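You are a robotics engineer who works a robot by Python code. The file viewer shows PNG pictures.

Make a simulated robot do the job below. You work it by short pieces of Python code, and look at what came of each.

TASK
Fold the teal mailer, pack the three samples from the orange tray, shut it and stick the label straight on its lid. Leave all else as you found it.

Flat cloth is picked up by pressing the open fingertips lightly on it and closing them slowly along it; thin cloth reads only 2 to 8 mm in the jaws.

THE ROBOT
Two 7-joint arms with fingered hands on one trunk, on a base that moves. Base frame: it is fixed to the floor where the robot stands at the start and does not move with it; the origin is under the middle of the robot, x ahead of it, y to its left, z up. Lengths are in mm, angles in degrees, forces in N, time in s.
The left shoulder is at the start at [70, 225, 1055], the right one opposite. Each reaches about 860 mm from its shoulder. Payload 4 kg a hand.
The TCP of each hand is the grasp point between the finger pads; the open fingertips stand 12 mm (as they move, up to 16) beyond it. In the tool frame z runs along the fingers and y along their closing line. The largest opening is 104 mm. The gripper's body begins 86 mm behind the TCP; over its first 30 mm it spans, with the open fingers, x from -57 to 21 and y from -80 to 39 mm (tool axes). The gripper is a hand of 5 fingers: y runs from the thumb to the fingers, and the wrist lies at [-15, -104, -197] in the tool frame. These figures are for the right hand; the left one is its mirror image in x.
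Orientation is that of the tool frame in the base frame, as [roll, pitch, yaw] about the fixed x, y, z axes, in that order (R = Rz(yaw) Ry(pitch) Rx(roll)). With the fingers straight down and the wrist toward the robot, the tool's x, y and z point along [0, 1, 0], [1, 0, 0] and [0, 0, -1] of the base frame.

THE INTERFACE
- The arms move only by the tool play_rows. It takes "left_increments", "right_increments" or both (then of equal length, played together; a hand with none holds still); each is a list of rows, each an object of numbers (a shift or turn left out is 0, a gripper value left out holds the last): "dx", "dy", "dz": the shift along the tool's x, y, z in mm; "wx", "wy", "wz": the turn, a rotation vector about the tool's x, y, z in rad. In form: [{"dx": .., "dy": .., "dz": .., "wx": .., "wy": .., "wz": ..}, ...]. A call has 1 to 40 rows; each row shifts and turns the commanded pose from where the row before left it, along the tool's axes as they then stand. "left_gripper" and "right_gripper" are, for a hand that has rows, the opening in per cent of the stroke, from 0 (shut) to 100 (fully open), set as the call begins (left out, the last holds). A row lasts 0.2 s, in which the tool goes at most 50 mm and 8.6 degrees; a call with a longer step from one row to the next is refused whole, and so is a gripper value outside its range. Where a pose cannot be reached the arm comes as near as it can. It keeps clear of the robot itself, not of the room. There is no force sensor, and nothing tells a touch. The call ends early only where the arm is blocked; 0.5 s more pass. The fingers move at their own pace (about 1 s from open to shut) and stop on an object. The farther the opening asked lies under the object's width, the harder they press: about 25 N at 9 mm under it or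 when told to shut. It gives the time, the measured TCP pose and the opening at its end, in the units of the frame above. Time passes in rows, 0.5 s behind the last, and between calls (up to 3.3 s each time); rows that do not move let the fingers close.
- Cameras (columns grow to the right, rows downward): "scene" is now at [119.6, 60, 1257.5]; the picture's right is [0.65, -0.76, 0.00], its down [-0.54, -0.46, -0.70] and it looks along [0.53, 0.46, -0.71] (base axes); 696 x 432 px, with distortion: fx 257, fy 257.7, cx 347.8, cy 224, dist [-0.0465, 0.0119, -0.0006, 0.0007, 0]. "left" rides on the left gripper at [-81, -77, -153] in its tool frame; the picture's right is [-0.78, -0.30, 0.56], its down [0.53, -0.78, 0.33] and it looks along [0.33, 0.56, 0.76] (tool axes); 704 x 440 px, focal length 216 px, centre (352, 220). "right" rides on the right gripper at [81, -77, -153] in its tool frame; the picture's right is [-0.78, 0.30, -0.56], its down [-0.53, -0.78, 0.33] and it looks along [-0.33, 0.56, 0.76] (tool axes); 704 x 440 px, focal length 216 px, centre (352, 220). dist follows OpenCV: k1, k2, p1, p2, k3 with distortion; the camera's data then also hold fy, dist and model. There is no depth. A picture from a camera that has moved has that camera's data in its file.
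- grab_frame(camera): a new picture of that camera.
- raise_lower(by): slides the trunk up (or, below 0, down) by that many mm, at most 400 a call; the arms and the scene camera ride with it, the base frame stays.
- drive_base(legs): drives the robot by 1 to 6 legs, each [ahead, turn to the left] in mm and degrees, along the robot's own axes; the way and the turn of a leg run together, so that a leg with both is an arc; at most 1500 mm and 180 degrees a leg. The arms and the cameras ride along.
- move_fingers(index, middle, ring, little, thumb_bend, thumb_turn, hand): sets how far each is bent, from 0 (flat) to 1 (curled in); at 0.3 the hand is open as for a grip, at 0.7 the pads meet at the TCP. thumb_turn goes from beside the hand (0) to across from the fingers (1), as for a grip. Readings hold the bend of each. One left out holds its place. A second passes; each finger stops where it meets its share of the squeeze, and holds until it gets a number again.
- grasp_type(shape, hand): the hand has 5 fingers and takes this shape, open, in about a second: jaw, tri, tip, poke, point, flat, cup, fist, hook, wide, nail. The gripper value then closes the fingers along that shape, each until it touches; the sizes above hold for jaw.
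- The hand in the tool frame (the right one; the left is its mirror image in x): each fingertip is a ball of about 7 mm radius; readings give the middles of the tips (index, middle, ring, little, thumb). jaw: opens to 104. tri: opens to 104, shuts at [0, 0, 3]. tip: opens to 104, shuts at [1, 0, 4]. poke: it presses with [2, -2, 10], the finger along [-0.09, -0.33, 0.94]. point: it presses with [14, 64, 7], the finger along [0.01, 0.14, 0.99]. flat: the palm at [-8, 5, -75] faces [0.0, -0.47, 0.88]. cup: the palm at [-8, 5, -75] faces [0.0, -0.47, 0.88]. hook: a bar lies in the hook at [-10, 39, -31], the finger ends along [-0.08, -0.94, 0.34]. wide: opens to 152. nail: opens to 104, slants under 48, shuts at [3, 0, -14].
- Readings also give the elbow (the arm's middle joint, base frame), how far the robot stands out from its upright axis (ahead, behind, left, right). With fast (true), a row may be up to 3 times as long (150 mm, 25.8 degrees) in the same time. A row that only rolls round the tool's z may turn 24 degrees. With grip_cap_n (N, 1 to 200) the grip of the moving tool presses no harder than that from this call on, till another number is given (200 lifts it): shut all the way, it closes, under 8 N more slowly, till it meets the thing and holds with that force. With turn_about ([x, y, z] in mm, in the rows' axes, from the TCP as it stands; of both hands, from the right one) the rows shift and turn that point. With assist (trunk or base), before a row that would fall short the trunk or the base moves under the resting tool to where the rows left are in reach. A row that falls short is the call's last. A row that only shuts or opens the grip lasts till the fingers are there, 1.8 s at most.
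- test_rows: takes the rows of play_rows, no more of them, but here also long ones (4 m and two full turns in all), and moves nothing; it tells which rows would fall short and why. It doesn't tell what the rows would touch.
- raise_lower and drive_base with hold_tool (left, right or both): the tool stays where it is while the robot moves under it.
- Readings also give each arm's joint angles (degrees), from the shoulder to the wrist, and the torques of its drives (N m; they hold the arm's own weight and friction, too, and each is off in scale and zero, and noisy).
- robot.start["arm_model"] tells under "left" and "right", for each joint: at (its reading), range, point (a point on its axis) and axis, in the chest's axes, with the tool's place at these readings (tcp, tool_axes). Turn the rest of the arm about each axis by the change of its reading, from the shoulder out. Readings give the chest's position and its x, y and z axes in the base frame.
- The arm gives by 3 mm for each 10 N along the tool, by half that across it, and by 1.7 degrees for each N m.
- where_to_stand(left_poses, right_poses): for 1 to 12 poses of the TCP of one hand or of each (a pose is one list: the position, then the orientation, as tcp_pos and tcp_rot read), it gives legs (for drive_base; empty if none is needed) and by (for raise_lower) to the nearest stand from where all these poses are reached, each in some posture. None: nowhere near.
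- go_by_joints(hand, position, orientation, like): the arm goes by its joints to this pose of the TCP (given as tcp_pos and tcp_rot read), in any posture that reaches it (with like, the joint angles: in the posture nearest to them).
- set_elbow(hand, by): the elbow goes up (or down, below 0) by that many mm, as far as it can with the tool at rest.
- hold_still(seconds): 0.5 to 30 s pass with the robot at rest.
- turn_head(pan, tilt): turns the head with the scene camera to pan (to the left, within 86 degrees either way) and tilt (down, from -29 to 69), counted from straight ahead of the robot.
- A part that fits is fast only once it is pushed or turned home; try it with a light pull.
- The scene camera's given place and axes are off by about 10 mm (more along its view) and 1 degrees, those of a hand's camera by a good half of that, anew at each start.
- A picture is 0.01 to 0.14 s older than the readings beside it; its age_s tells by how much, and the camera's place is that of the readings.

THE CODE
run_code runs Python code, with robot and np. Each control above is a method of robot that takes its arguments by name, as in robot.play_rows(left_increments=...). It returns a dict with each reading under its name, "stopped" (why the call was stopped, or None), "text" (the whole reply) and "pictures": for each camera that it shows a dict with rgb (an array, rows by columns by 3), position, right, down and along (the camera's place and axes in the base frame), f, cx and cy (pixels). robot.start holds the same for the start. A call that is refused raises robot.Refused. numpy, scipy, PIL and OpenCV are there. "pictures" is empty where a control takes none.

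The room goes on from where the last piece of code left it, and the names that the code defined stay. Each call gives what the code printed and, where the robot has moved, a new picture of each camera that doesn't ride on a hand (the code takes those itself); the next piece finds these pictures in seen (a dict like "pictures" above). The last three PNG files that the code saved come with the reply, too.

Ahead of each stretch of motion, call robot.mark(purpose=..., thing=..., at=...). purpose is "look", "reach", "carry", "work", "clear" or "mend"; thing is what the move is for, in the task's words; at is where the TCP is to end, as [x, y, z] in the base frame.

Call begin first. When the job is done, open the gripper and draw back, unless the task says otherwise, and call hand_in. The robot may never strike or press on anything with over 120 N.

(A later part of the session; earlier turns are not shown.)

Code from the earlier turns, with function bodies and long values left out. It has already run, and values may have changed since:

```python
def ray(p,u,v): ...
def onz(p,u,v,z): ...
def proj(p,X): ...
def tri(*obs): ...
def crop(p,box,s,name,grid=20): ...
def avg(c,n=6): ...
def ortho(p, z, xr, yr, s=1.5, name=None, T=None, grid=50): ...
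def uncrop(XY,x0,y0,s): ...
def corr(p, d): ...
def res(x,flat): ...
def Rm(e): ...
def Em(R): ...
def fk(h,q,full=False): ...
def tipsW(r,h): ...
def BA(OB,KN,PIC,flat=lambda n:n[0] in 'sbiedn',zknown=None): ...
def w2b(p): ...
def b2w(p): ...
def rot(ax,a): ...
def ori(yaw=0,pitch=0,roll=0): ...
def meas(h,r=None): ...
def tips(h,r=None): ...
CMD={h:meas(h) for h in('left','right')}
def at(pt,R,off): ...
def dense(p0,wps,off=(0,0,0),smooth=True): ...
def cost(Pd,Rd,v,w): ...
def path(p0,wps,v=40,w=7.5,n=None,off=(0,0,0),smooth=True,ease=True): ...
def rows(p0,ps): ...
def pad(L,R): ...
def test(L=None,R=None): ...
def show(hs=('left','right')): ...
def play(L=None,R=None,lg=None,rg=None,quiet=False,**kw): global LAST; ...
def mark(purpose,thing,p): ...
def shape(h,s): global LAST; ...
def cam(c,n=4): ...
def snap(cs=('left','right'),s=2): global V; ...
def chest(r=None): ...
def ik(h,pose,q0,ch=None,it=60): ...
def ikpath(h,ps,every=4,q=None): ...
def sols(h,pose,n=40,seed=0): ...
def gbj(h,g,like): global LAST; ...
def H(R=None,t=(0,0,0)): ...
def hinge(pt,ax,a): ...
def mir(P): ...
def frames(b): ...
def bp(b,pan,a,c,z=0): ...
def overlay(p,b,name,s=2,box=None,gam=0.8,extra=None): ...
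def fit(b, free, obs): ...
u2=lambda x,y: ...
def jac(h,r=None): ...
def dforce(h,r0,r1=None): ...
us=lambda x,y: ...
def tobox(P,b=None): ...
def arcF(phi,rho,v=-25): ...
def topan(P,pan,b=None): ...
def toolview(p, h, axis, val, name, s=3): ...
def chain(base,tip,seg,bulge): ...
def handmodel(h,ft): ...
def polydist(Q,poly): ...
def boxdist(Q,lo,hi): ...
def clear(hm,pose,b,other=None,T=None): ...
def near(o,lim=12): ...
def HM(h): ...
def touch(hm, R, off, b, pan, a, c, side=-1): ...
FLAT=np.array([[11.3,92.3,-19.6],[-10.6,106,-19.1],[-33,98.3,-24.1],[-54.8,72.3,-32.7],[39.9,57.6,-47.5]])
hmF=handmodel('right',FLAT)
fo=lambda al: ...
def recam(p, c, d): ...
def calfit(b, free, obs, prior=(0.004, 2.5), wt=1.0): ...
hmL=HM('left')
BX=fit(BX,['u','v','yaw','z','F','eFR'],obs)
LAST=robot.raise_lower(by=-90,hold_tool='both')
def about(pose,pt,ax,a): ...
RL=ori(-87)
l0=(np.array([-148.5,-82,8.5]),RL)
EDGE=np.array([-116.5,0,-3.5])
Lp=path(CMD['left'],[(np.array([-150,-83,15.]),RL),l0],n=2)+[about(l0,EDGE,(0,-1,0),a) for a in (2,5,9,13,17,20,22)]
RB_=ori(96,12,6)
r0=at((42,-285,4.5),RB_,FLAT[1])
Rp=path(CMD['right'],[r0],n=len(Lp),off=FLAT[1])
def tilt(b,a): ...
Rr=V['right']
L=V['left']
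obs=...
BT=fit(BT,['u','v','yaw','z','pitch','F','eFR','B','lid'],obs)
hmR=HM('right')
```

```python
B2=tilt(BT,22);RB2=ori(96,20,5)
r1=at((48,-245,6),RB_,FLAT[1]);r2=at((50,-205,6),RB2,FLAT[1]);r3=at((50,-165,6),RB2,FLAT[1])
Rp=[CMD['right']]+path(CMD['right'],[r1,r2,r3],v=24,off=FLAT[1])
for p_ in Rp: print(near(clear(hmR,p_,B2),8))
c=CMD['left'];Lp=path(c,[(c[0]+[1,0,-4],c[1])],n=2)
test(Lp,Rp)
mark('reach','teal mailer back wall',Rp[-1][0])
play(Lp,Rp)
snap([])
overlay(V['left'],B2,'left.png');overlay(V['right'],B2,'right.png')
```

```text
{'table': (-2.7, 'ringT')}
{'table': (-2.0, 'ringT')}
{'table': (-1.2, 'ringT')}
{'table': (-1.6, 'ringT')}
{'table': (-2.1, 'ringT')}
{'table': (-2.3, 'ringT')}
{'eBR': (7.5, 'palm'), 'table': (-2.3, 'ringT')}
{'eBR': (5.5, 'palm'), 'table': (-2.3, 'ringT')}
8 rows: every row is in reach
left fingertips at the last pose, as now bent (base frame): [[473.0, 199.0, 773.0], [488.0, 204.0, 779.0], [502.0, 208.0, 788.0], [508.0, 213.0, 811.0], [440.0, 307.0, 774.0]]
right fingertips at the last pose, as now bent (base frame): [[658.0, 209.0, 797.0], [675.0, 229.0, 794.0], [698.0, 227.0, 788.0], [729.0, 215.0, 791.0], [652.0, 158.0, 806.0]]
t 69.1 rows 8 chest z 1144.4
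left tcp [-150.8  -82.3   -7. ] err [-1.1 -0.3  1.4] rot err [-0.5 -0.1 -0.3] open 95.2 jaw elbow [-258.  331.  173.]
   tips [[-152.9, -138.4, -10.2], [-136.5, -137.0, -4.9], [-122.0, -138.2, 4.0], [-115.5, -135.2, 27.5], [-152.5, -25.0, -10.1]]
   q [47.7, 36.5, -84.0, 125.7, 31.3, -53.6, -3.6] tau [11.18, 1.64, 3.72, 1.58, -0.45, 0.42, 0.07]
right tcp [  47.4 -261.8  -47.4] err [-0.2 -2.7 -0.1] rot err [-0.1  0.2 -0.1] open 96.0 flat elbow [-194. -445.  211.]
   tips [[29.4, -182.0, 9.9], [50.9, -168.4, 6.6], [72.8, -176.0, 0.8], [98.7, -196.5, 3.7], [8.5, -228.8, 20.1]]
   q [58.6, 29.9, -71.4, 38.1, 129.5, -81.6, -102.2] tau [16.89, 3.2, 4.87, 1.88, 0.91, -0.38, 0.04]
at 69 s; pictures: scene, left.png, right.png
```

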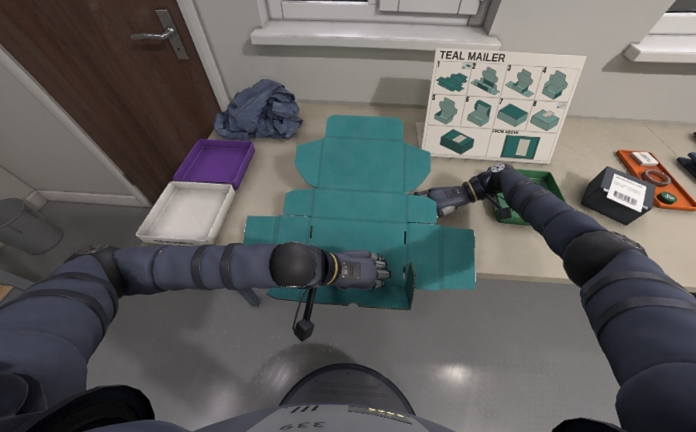

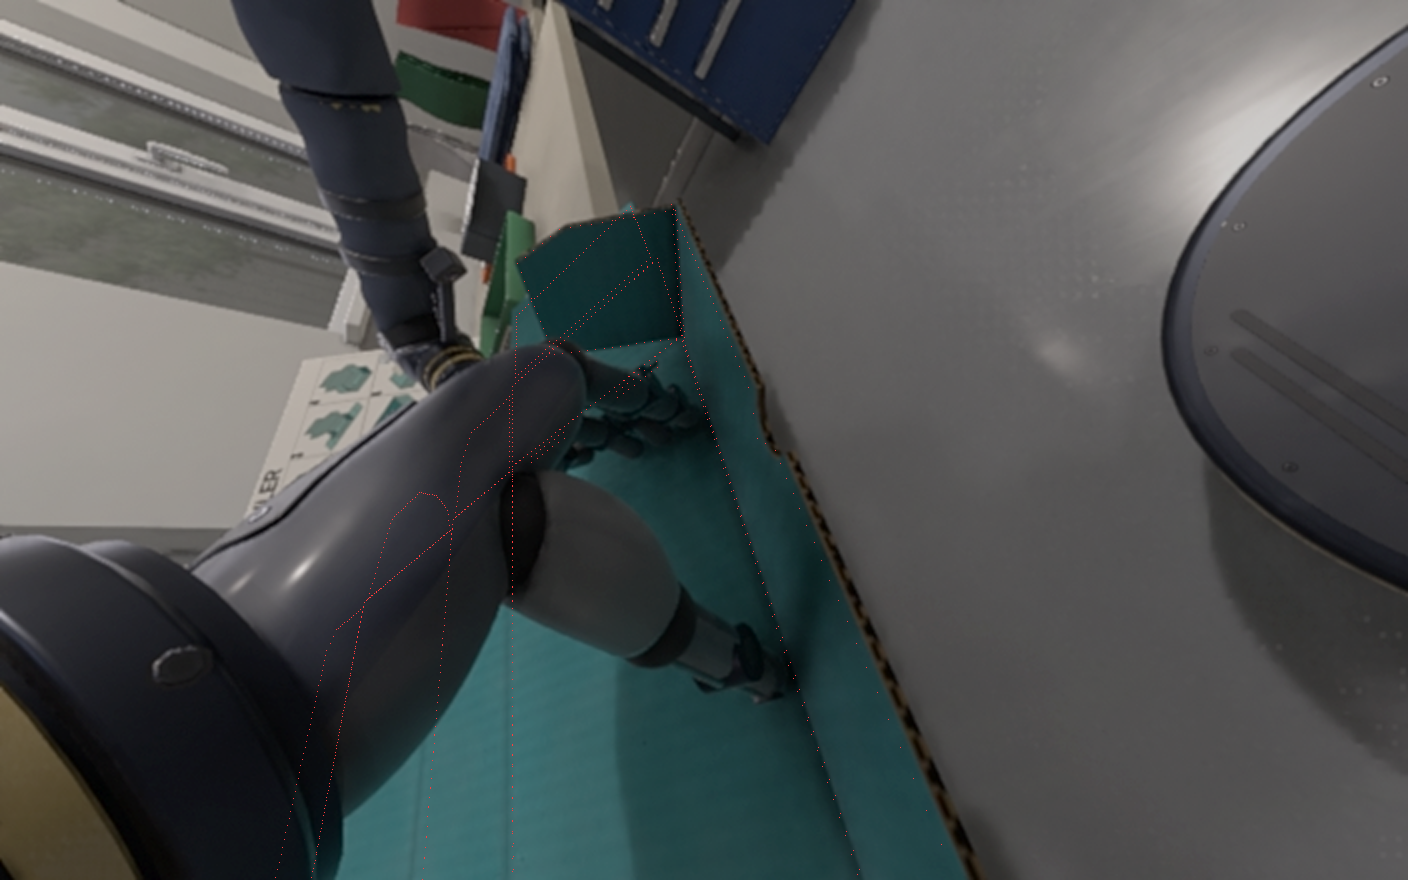

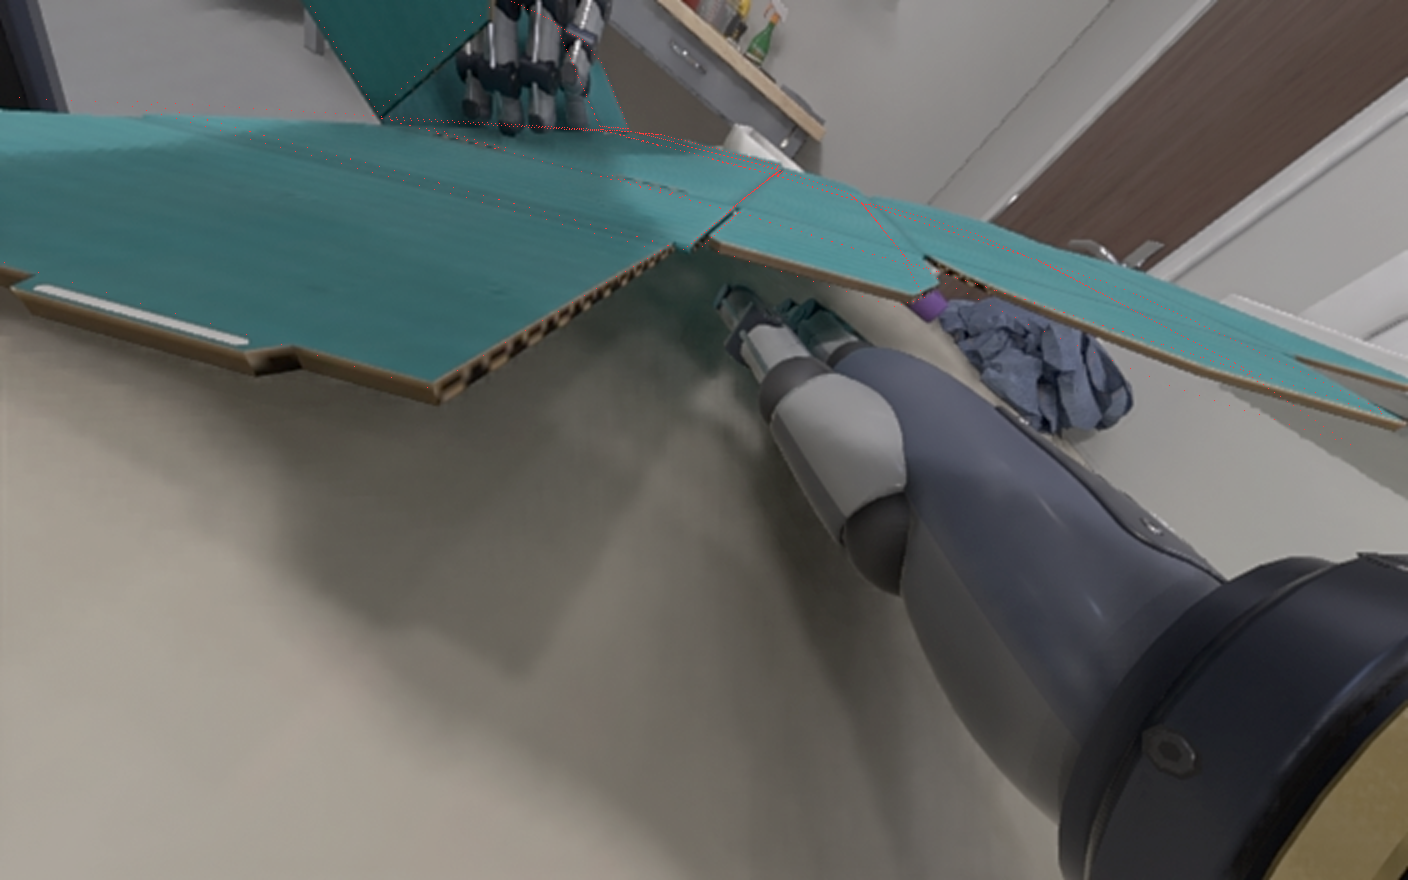

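```python
c=CMD['left'];RL=ori(-88)
pin=np.array([-86+6,-82,0.])
Lp=path(c,[(np.array([-146,-82,16.]),rot('y',-14)@RL),(pin+[-25,0,46],rot('y',-6)@RL),(pin+[-2,0,36],RL),(pin+[0,0,10],RL),(pin+[0,0,-5],RL)],v=22)
for p_ in Lp[:6]: print(near(clear(hmL,p_,tilt(BT,19)),6))
test(Lp)
mark('work','teal mailer: pin its floor',Lp[-1][0])
play(Lp)
snap([])
BX.update(u=-85,v=-79,z=-1,B=25,eBR=15)
overlay(V['left'],BX,'left.png');overlay(V['right'],BX,'right.png')
```

```text
{'base': (5.3, 'middleT')}
{}
{}
{}
{}
{'base': (-5.0, 'ringT')}
8 rows: every row is in reach
left fingertips at the last pose, as now bent (base frame): [[538.0, 218.0, 778.0], [554.0, 224.0, 777.0], [570.0, 228.0, 780.0], [584.0, 235.0, 799.0], [507.0, 328.0, 779.0]]
t 71.2 rows 8 chest z 1145.2
left tcp [-79.3 -84.6   8.4] err [ 0.7 -2.6 13.4] rot err [-1.9 -1.1 -0.2] open 92.0 jaw elbow [-209.  304.  212.]
   tips [[-83.5, -140.6, 7.3], [-66.5, -139.3, 8.7], [-49.6, -141.3, 9.8], [-35.0, -137.9, 29.2], [-81.3, -25.1, 4.9]]
   q [59.2, 30.6, -78.9, 100.9, 79.2, -53.8, -27.2] tau [5.31, 3.91, -2.04, -1.87, -1.53, -2.28, -0.15]
right tcp [  46.3 -262.   -51. ] err [-1.3 -2.8 -3.7] rot err [-0.6  0.2 -0.4] open 96.0 flat elbow [-191. -445.  211.]
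   tips [[30.3, -184.2, -2.5], [49.9, -167.6, -0.4], [72.7, -174.2, -2.0], [97.9, -196.5, -0.5], [7.6, -228.2, 16.2]]
   q [58.6, 29.7, -71.6, 37.8, 129.2, -81.2, -102.2] tau [18.34, 1.98, 6.13, 3.43, 2.31, -1.22, 0.12]
at 72 s; pictures: scene, left.png, right.png
```

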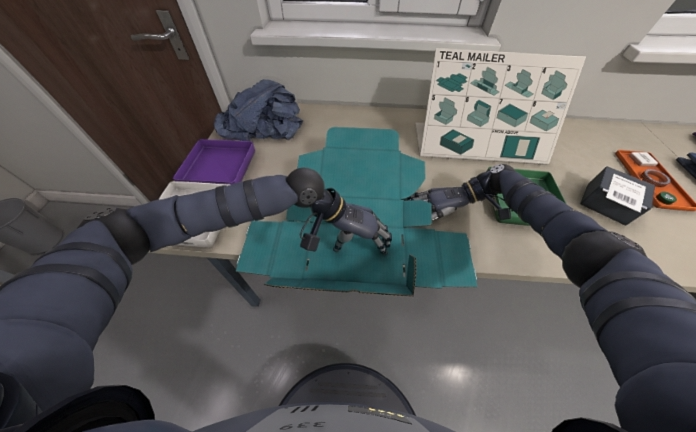

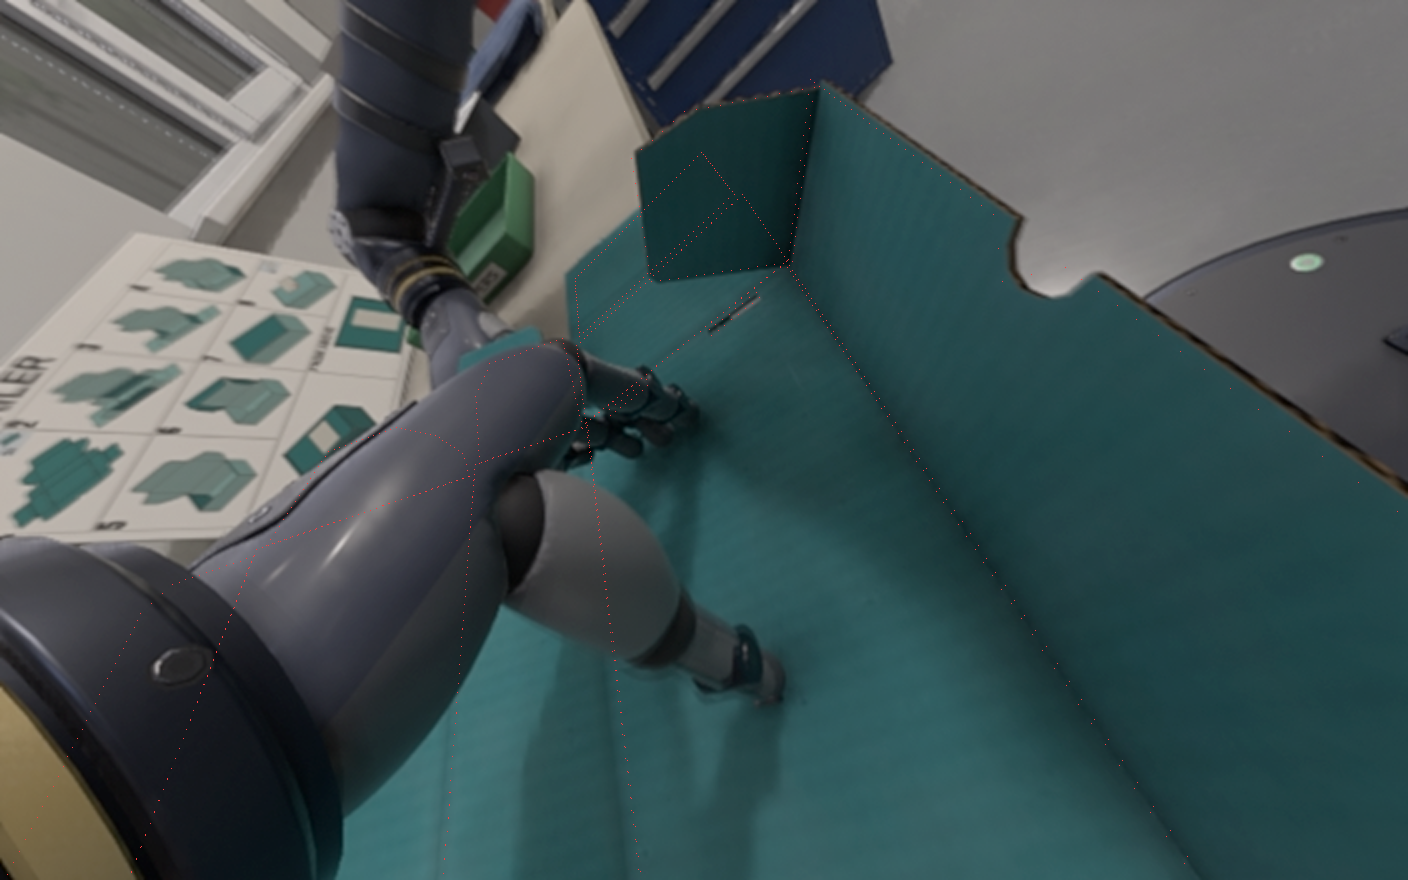

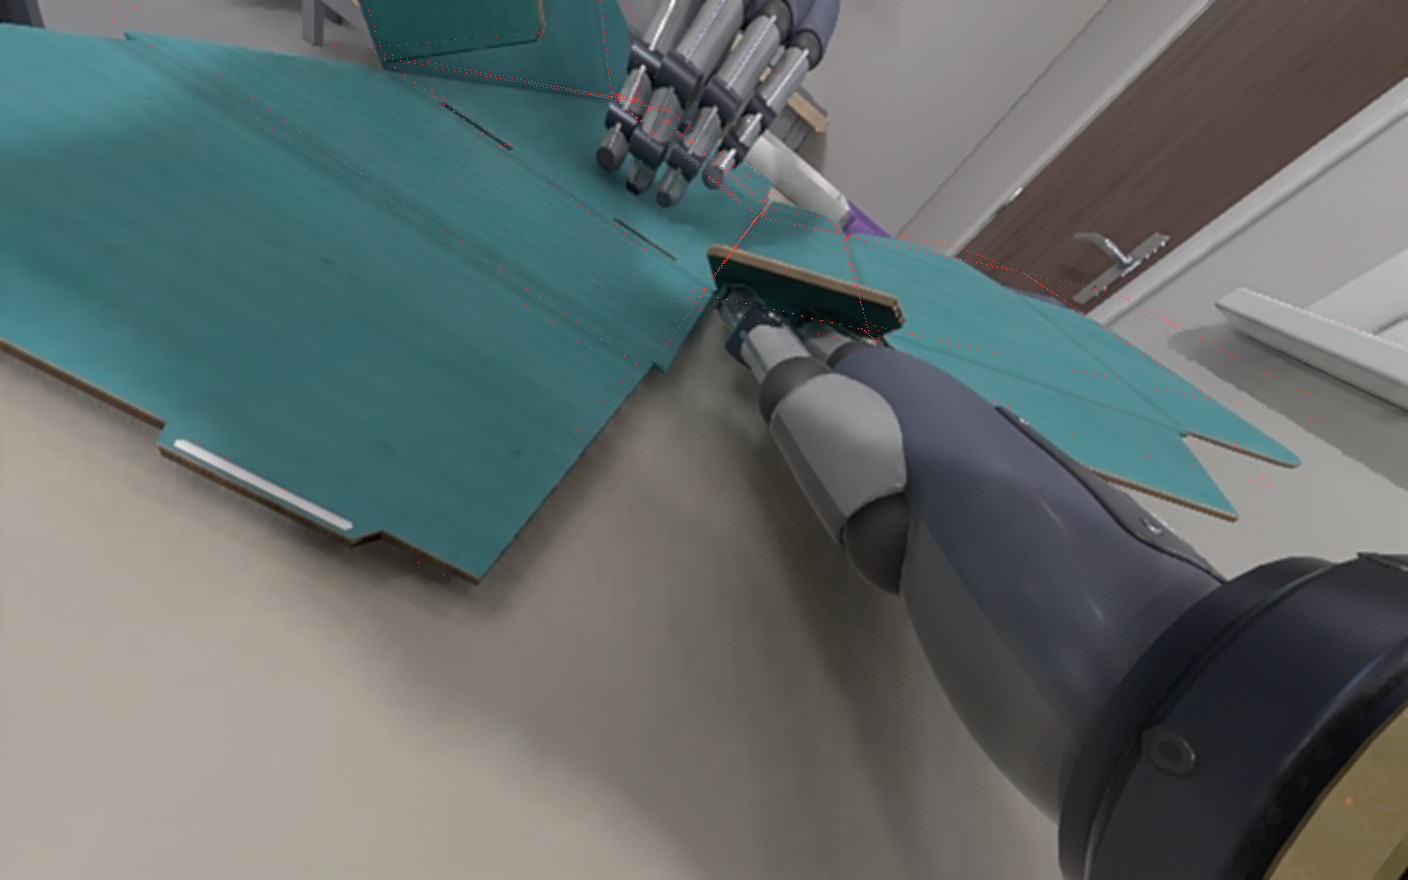

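```python
Rr=V['right'];L=V['left']
obs=[(Rr,'iR',70,-278,u2(479,577)),(Rr,'oR',-77,-197,u2(124,35)),(Rr,'oR',77,-197,u2(666,369)),(Rr,'base',-40,-113.5,u2(477,126)),(Rr,'base',40,-113.5,u2(645,240)),(Rr,'eBR',80,-188,u2(712,244)),(Rr,'eBR',134,-188,u2(893,296)),(Rr,'dR',271,-176,u2(1238,515)),(Rr,'lid',302,-107,u2(1184,433)),(Rr,'eFR',-80,-188,u2(538,40)),
(L,'iR',70,-278,u2(566,274)),(L,'F',-152,-117,u2(817,87)),(L,'eFR',-134,-188,u2(638,153)),(L,'F',-152,11,u2(1096,275)),(L,'base',-40,-113.5,u2(734,313))]
BX=fit(BX,['u','v','yaw','z','pitch','roll','F','eFR','B','lid','eBR'],obs)
overlay(Rr,BX,'right.png')
print(topan(tips('right'),'B').round(1))
BN=dict(BX,z=-1,pitch=0,roll=0);oth=(HM('left'),meas('left'))
WB=[]
for B,yw,pt in((25,96,20),(40,98,16),(55,101,10),(70,104,5),(82,107,0),(92,110,-3)):
    R=ori(yw,pt,3);b=dict(BN,B=B,lid=0,eBR=120)
    pose,who,Q=touch(hmF,R,FLAT[0],b,'B',76.5+min(57,40+(B-25)*.6),-100)
    need=next(a for a in range(0,120,3) if clear(hmF,pose,dict(b,eBR=a))['eBR'][0]>0)
    print(B,pose[0].round(),who,Q,'ear',need,near(clear(hmF,pose,dict(b,eBR=need),oth),8),near(clear(*oth,dict(b,eBR=0)),5));WB.append(pose)
```

```text
{'u': -83.3, 'v': -80.2, 'yaw': 1.0, 'z': -0.4, 'pitch': 3.6, 'roll': -0.1, 'F': 54.5, 'eFR': 86.3, 'B': 16.9, 'lid': -1.5, 'eBR': 27.4} res [ 0.2  1.7  1.6  0.9  0.5  1.   0.5  0.5  1.2  4.6  2.   3.   1.9 13.4
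  3.1]
[[ 107.6 -106.   -19.1]
 [ 127.   -89.7  -24.1]
 [ 147.7  -96.7  -33.6]
 [ 171.5 -119.4  -40.9]
 [  92.2 -149.6    6.6]]
Traceback (most recent call last):
  File "code43", line 13, in <module>
    need=next(a for a in range(0,120,3) if clear(hmF,pose,dict(b,eBR=a))['eBR'][0]>0)
StopIteration
at 72 s; pictures: right.png
```

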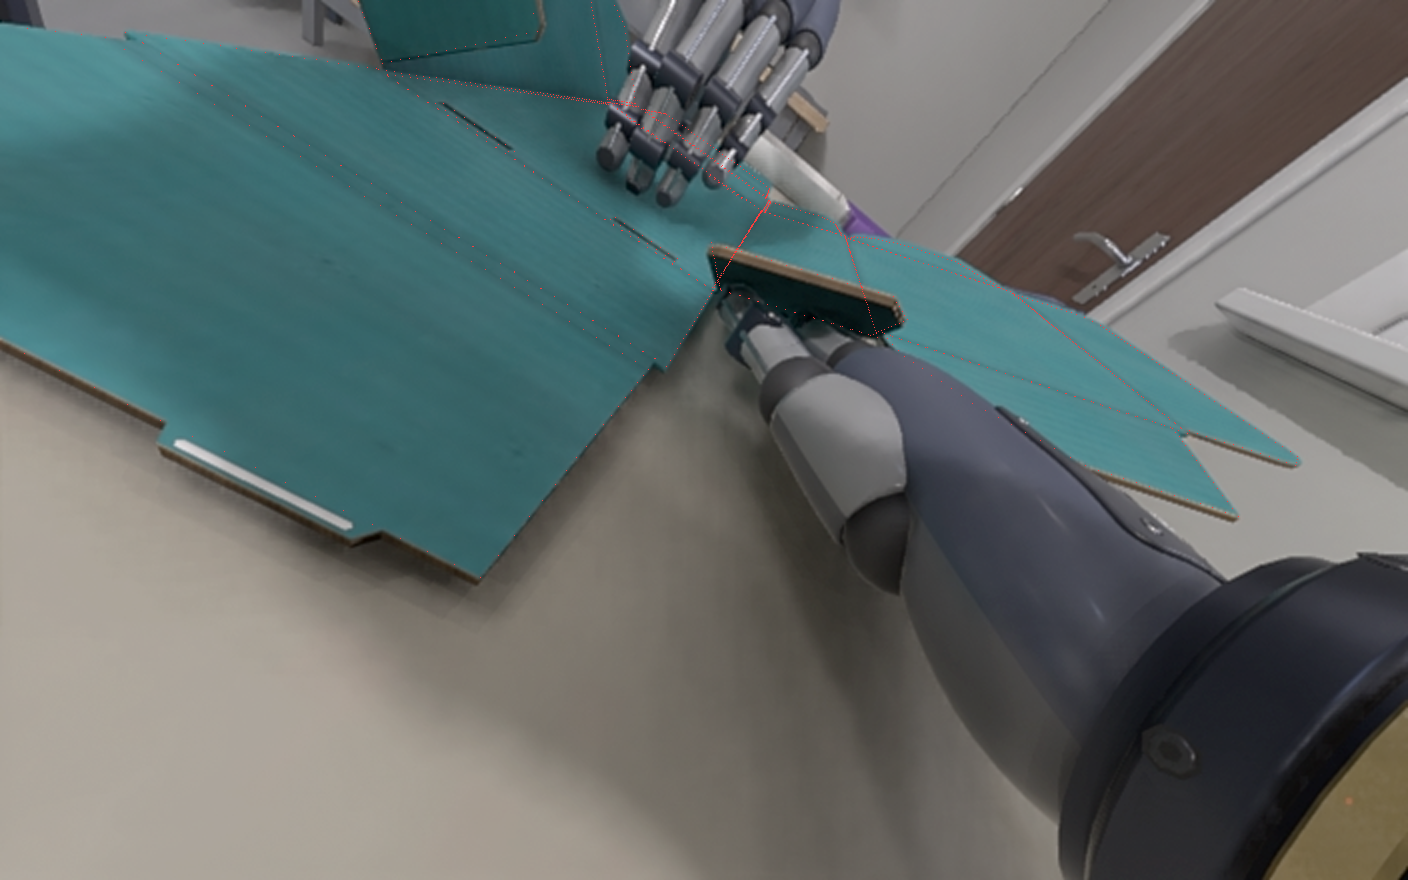

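```python
WB=[]
for B,yw,pt,r in((27,97,20,48),(40,99,17,54),(55,102,12,57),(70,105,7,57),(82,108,2,57),(94,111,-2,57)):
    R=ori(yw,pt,3);b=dict(BN,B=B,lid=0,eBR=120)
    pose,who,Q=touch(hmF,R,FLAT[0],b,'B',76.5+r,-98)
    need=next((a for a in range(0,120,3) if clear(hmF,pose,dict(b,eBR=a))['eBR'][0]>-1),99)
    print(B,pose[0].round(),(pose[0]+R@FLAT[0]).round(),who,Q,'ear',need,near(clear(hmF,pose,dict(b,eBR=need),oth),8),near(clear(*oth,dict(b,eBR=0)),5));WB.append(pose)
Rp=path(CMD['right'],WB,v=12,off=FLAT[0]);test(None,Rp)
```

```text
27 [  66. -254.  -48.] [  46. -176.    2.] index2 [ 136. -122.  -10.] ear 30 {'B': (-0.1, 'index2'), 'lid': (6.8, 'middle2'), 'eBR': (-0.4, 'thumbT'), 'dR': (0.9, 'middle1'), 'table': (-1.1, 'indexT')} {'base': (-1.6, 'thumbT'), 'table': (0.9, 'thumbT')}
40 [  70. -256.  -27.] [  47. -176.   19.] index2 [ 145. -121.  -10.] ear 39 {'B': (-0.3, 'index2'), 'lid': (6.6, 'index2'), 'eBR': (-0.5, 'thumbT'), 'dR': (1.5, 'middle1')} {'base': (-1.6, 'thumbT'), 'table': (0.9, 'thumbT')}
55 [  67. -258.   -3.] [  39. -176.   36.] index2 [ 152. -119.  -11.] ear 45 {'B': (-0.1, 'index2'), 'lid': (2.8, 'index2'), 'eBR': (-0.8, 'thumbT'), 'dR': (-2.3, 'index1')} {'base': (-1.6, 'thumbT'), 'table': (0.9, 'thumbT')}
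70 [  56. -260.   17.] [  23. -176.   48.] index2 [ 146. -108.  -11.] ear 0 {'B': (-0.4, 'index2'), 'lid': (0.7, 'index2'), 'eBR': (0.5, 'index2'), 'dR': (-0.4, 'index1')} {'base': (-1.6, 'thumbT'), 'table': (0.9, 'thumbT')}
82 [  49. -260.   29.] [  11. -177.   53.] indexT [134. -98. -10.] ear 0 {'B': (-0.0, 'indexT'), 'lid': (3.0, 'index2'), 'eBR': (4.1, 'index2'), 'dR': (0.6, 'thumb2')} {'base': (-1.6, 'thumbT'), 'table': (0.9, 'thumbT')}
94 [  42. -260.   38.] [  -1. -177.   55.] indexT [133. -98. -10.] ear 0 {'B': (-0.0, 'indexT'), 'lid': (6.1, 'index2'), 'eBR': (7.6, 'thumbT'), 'dR': (-4.4, 'thumb3')} {'base': (-1.6, 'thumbT'), 'table': (0.9, 'thumbT')}
11 rows: every row is in reach
right fingertips at the last pose, as now bent (base frame): [[629.0, 203.0, 842.0], [638.0, 228.0, 842.0], [661.0, 234.0, 842.0], [693.0, 229.0, 852.0], [628.0, 159.0, 872.0]]
at 72 s; pictures: scene
```

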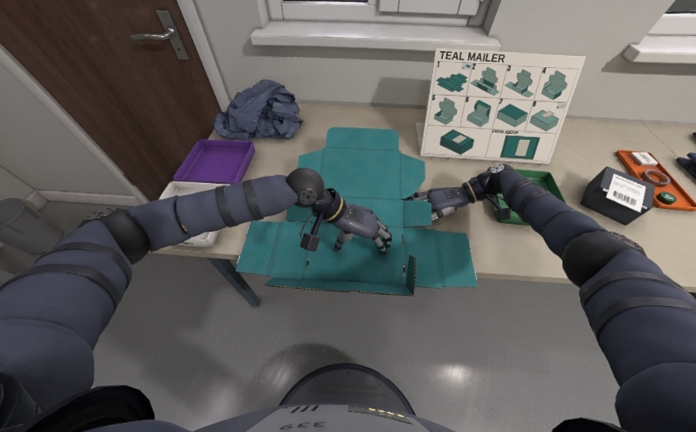

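```python
def wristd(h,pose):
    cp,cR=chest();sh=cp+cR@[70,225 if h=='left' else -225,0];return np.linalg.norm(pose[0]+pose[1]@[15 if h=='left' else -15,-104,-197]-sh)
WB=[]
for B,yw,pt,rl,r in((27,99,20,0,46),(40,106,20,-8,52),(55,113,18,-14,55),(70,119,15,-18,55),(82,123,12,-20,55),(95,127,9,-20,55)):
    R=ori(yw,pt,rl);b=dict(BN,B=B,lid=0,eBR=0)
    pose,who,Q=touch(hmF,R,FLAT[0],b,'B',76.5+r,-98)
    print(B,pose[0].round(),round(wristd('right',pose)),who,Q,'thumb',topan(pose[0]+R@FLAT[4],'B',b).round(),near(clear(hmF,pose,b,oth),8));WB.append(pose)
Rp=path(CMD['right'],WB,v=12,off=FLAT[0]);test(None,Rp)
```

```text
27 [  68. -253.  -49.] 628 index2 [ 134. -122.  -10.] thumb [ 109. -144.    2.] {'B': (-0.3, 'index2'), 'lid': (5.5, 'middle2'), 'eBR': (-10.5, 'index1'), 'dR': (0.4, 'middle1'), 'table': (-2.0, 'indexT')}
40 [  81. -250.  -30.] 625 index2 [ 142. -122.  -10.] thumb [ 119. -146.    3.] {'B': (-0.2, 'index2'), 'lid': (6.6, 'middle2'), 'eBR': (-10.5, 'thumb2'), 'dR': (0.6, 'middle1')}
55 [  84. -246.   -9.] 616 index2 [ 144. -116.  -11.] thumb [ 128. -147.    5.] {'B': (-0.3, 'index2'), 'lid': (5.2, 'index2'), 'eBR': (-9.5, 'thumb2'), 'dR': (1.6, 'index1')}
70 [  79. -243.    7.] 603 index2 [ 142. -110.  -11.] thumb [ 134. -148.    5.] {'B': (-0.3, 'index2'), 'lid': (4.1, 'index2'), 'eBR': (-8.5, 'thumb3'), 'dR': (2.1, 'index1')}
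82 [  73. -240.   17.] 591 indexT [132. -98. -10.] thumb [ 139. -149.    2.] {'B': (-0.0, 'indexT'), 'lid': (5.1, 'index2'), 'eBR': (-8.8, 'thumb3'), 'dR': (5.6, 'index1')}
95 [  65. -237.   24.] 583 indexT [132. -98. -10.] thumb [ 143. -149.   -3.] {'B': (-0.5, 'indexT'), 'lid': (7.4, 'index2'), 'eBR': (-7.8, 'thumbT')}
10 rows: every row is in reach
right fingertips at the last pose, as now bent (base frame): [[628.0, 202.0, 840.0], [629.0, 227.0, 851.0], [650.0, 237.0, 858.0], [682.0, 235.0, 872.0], [636.0, 151.0, 850.0]]
at 72 s; pictures: scene
```

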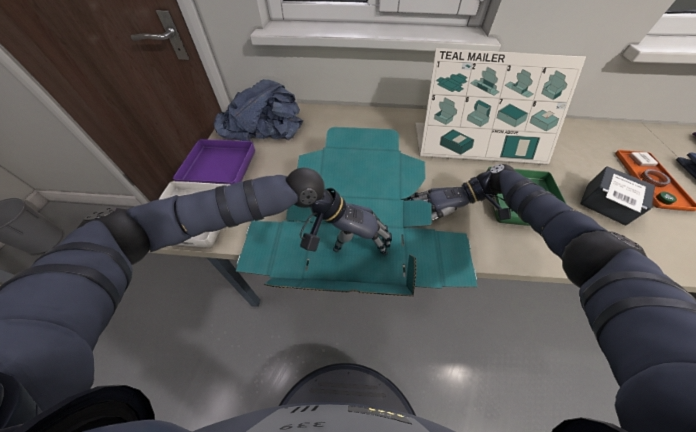

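```python
c=CMD['left'];Lp=[(c[0]+[0,0,-3],c[1])]
mark('work','teal mailer: fold the back wall',Rp[-1][0])
play(Lp,Rp)
snap([])
BX=dict(BN,B=90,lid=0,eBR=20)
overlay(V['left'],BX,'left.png');overlay(V['right'],BX,'right.png')
```

```text
t 74.1 rows 10 chest z 1143.9
left tcp [-78.3 -82.7   6.6] err [ 1.7 -0.7 14.6] rot err [-1.6 -0.8 -0.1] open 93.1 jaw elbow [-209.  304.  211.]
   tips [[-82.4, -138.7, 5.3], [-66.1, -139.5, 4.8], [-48.5, -139.3, 7.5], [-33.8, -136.0, 26.9], [-80.1, -27.2, 3.1]]
   q [59.3, 30.6, -78.9, 100.8, 79.2, -54.2, -27.0] tau [4.24, 1.09, -2.51, -1.38, -1.08, -1.6, -0.22]
right tcp [  66.2 -238.8   27.4] err [ 0.8 -1.4  3.2] rot err [ 0.  -0.2 -0.7] open 0.0 flat elbow [-191. -473.  244.]
   tips [[-3.0, -174.7, 62.6], [9.3, -154.2, 65.2], [30.1, -151.3, 76.0], [60.1, -162.6, 87.9], [-8.0, -230.2, 65.1]]
   q [65.5, 35.0, -72.1, 56.8, 121.9, -80.4, -118.8] tau [14.83, 2.24, 5.49, 2.63, 0.99, -1.36, -0.06]
at 74 s; pictures: scene, left.png, right.png
```

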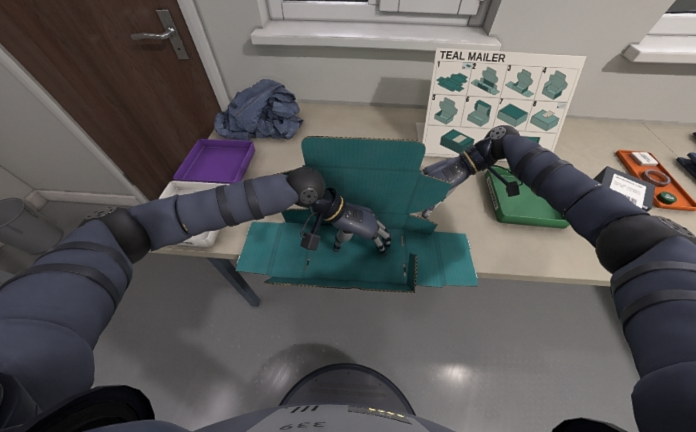

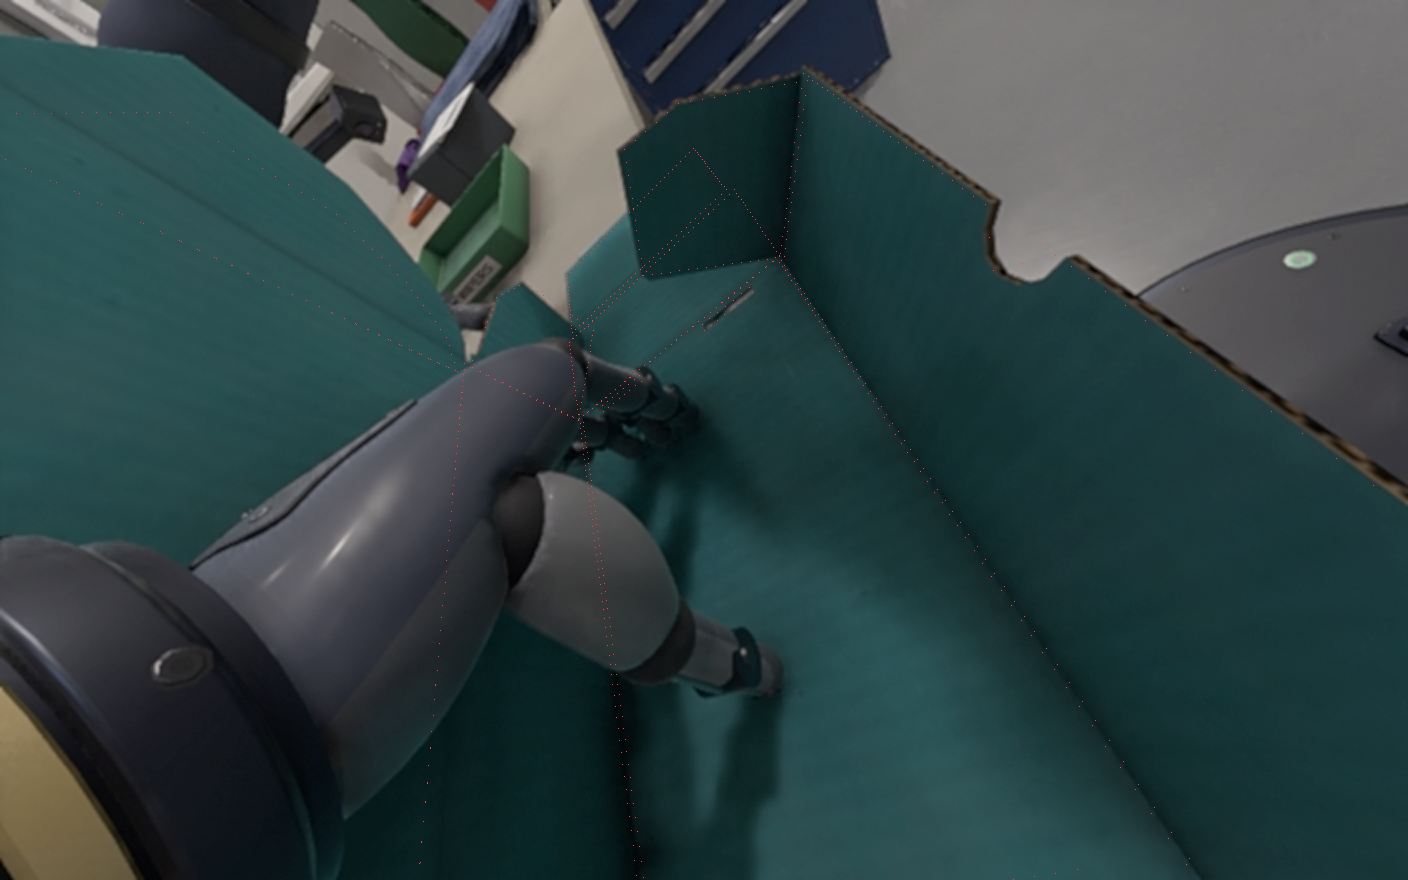

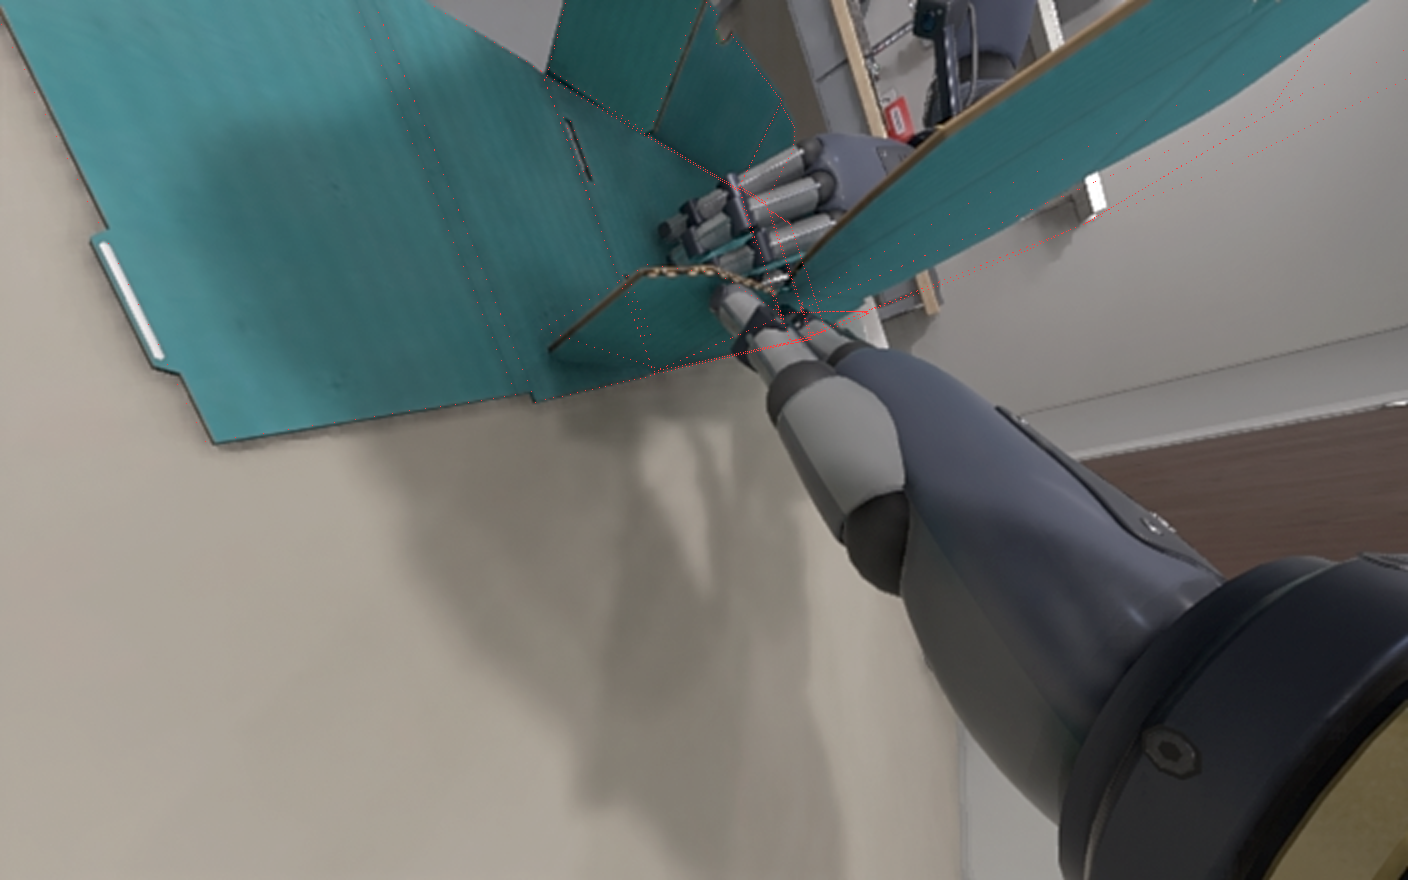

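```python
Rp=path(CMD['right'],[WB[4],WB[3],WB[2],(WB[1][0]+[0,-12,-3],WB[1][1])],v=20,off=FLAT[0])
mark('reach','teal mailer: right back ear',Rp[-1][0])
play(None,Rp)
snap([])
BX.update(B=42,eBR=15)
overlay(V['left'],BX,'left.png');overlay(V['right'],BX,'right.png')
```

```text
t 76.4 rows 5 chest z 1143.9
left tcp [-78.1 -82.9   6.4] err [ 1.9 -0.9 14.4] rot err [-1.4 -0.9 -0.2] open 90.3 jaw elbow [-205.  304.  212.]
   tips [[-82.4, -139.0, 4.9], [-64.7, -139.3, 5.4], [-48.4, -139.6, 7.2], [-33.8, -136.4, 26.6], [-80.1, -26.6, 3.7]]
   q [59.3, 30.6, -78.9, 100.7, 79.2, -54.2, -27.1] tau [3.71, 0.95, -2.49, -0.94, -0.81, -1.71, -0.22]
right tcp [  80.4 -264.4  -31.8] err [-0.5 -2.7  1.2] rot err [-0.1 -0.1  0.4] open 0.0 flat elbow [-178. -429.  217.]
   tips [[43.0, -190.7, 17.9], [62.5, -172.4, 23.4], [85.2, -176.6, 28.2], [112.1, -196.9, 31.1], [24.0, -240.2, 25.1]]
   q [61.4, 26.0, -68.3, 29.6, 127.4, -84.9, -117.1] tau [17.79, 2.18, 3.74, 2.22, 1.02, -0.57, 0.05]
at 78 s; pictures: scene, left.png, right.png
```

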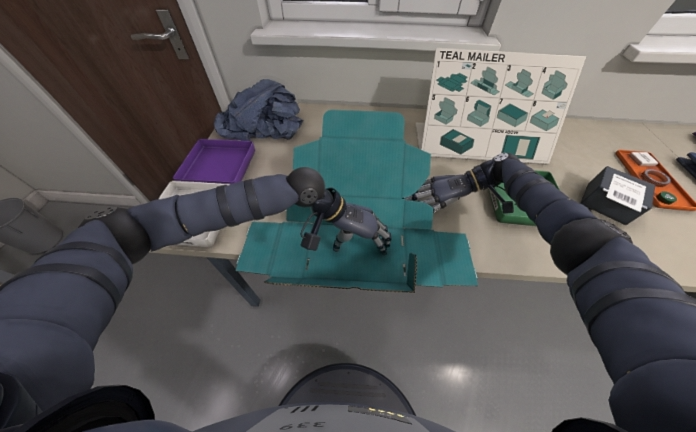

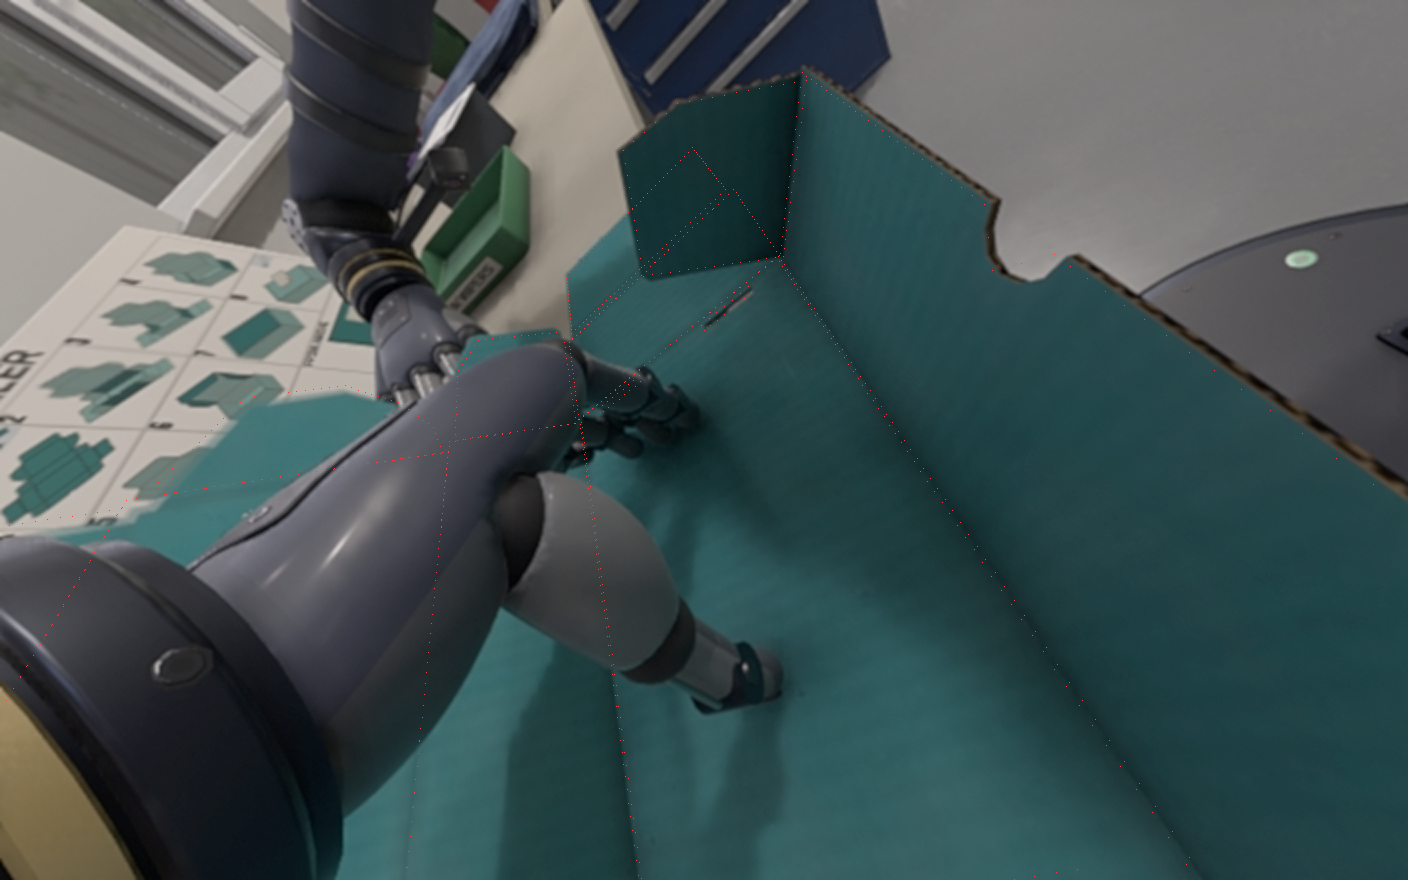

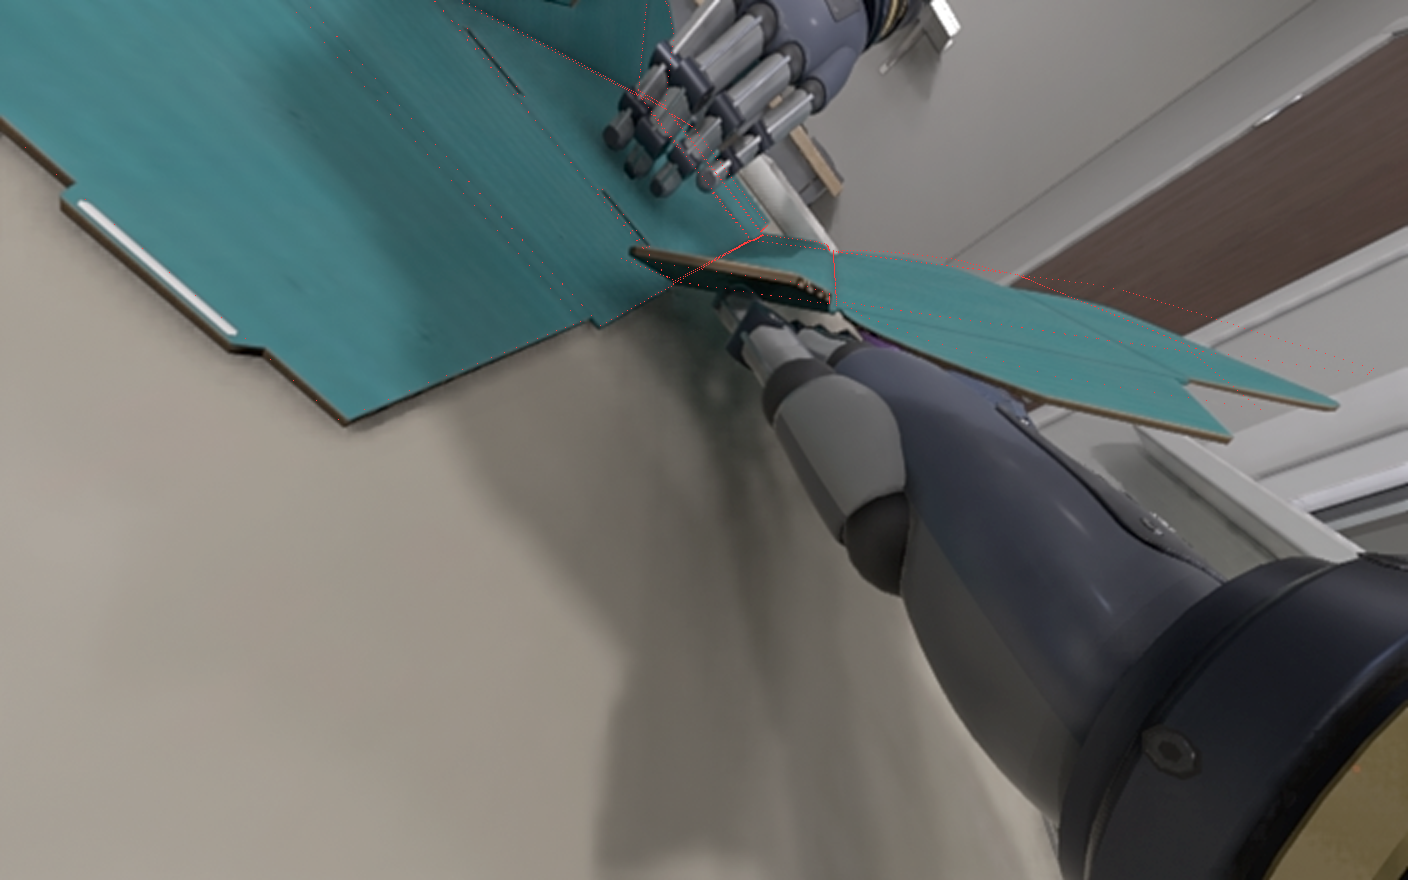

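```python
Rr=V['right']
BX=fit(BX,['B','lid','eBR'],[(Rr,'eBR',80,-188,u2(634,247)),(Rr,'eBR',134,-188,u2(797,275)),(Rr,'dR',271,-176,u2(1229,435)),(Rr,'lid',302,-107,u2(1186,381)),(Rr,'lid',153,-109,u2(838,310))])
print(topan(tips('right'),'B').round(1));print(near(clear(HM('right'),meas('right'),BX),5))
oth=(HM('left'),meas('left'));WE=[]
for al,B,yw,pt,rl,a,c in((20,33,98,15,0,122,-158),(45,33,94,10,-8,118,-162),(70,33,90,3,-15,114,-165),(95,30,88,-3,-20,112,-165),(120,26,88,-6,-20,112,-167),(145,22,88,-8,-18,112,-170)):
    R=ori(yw,pt,rl);b=dict(BX,B=B,lid=0,eBR=al)
    pose,who,Q=touch(hmF,R,FLAT[1],b,'eBR',a,c)
    print(al,pose[0].round(),(pose[0]+R@FLAT[1]).round(),round(wristd('right',pose)),who,Q,near(clear(hmF,pose,b,oth),12));WE.append(pose)
Rp=path(CMD['right'],WE,v=20,off=FLAT[1]);test(None,Rp)
```

```text
{'B': 39.0, 'lid': -0.3, 'eBR': 18.7} res [4.3 1.3 3.2 0.2 2.1]
[[ 126.5 -112.7  -15.7]
 [ 145.4  -94.7  -24. ]
 [ 166.   -99.4  -34.5]
 [ 188.5 -120.1  -48.9]
 [ 115.6 -161.9    2.3]]
{'B': (2.7, 'index3'), 'eBR': (1.8, 'index2')}
20 [  37. -336.  -23.] [  34. -238.   23.] 598 index2 [ 111. -190.  -11.] {'eBR': (-0.1, 'index2')}
45 [  16. -334.    4.] [  16. -233.   42.] 527 middleT [ 118. -162.   -9.] {'eBR': (-0.5, 'middleT')}
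70 [  -1. -324.   27.] [   4. -220.   53.] 460 middleT [ 114. -165.   -9.] {'eBR': (-0.5, 'middleT')}
95 [  -5. -307.   41.] [   2. -200.   57.] 421 middleT [ 112. -165.  -10.] {'eBR': (-0.0, 'middleT')}
120 [  -1. -285.   45.] [   6. -178.   56.] 417 middleT [ 112. -167.  -10.] {'eBR': (-0.5, 'middleT')}
145 [   6. -264.   39.] [  14. -157.   45.] 427 middleT [ 112. -170.   -9.] {'eBR': (-0.5, 'middleT')}
13 rows: every row is in reach
right fingertips at the last pose, as now bent (base frame): [[620.0, 208.0, 829.0], [637.0, 226.0, 832.0], [658.0, 225.0, 845.0], [680.0, 209.0, 864.0], [593.0, 166.0, 849.0]]
at 78 s; pictures: scene
```

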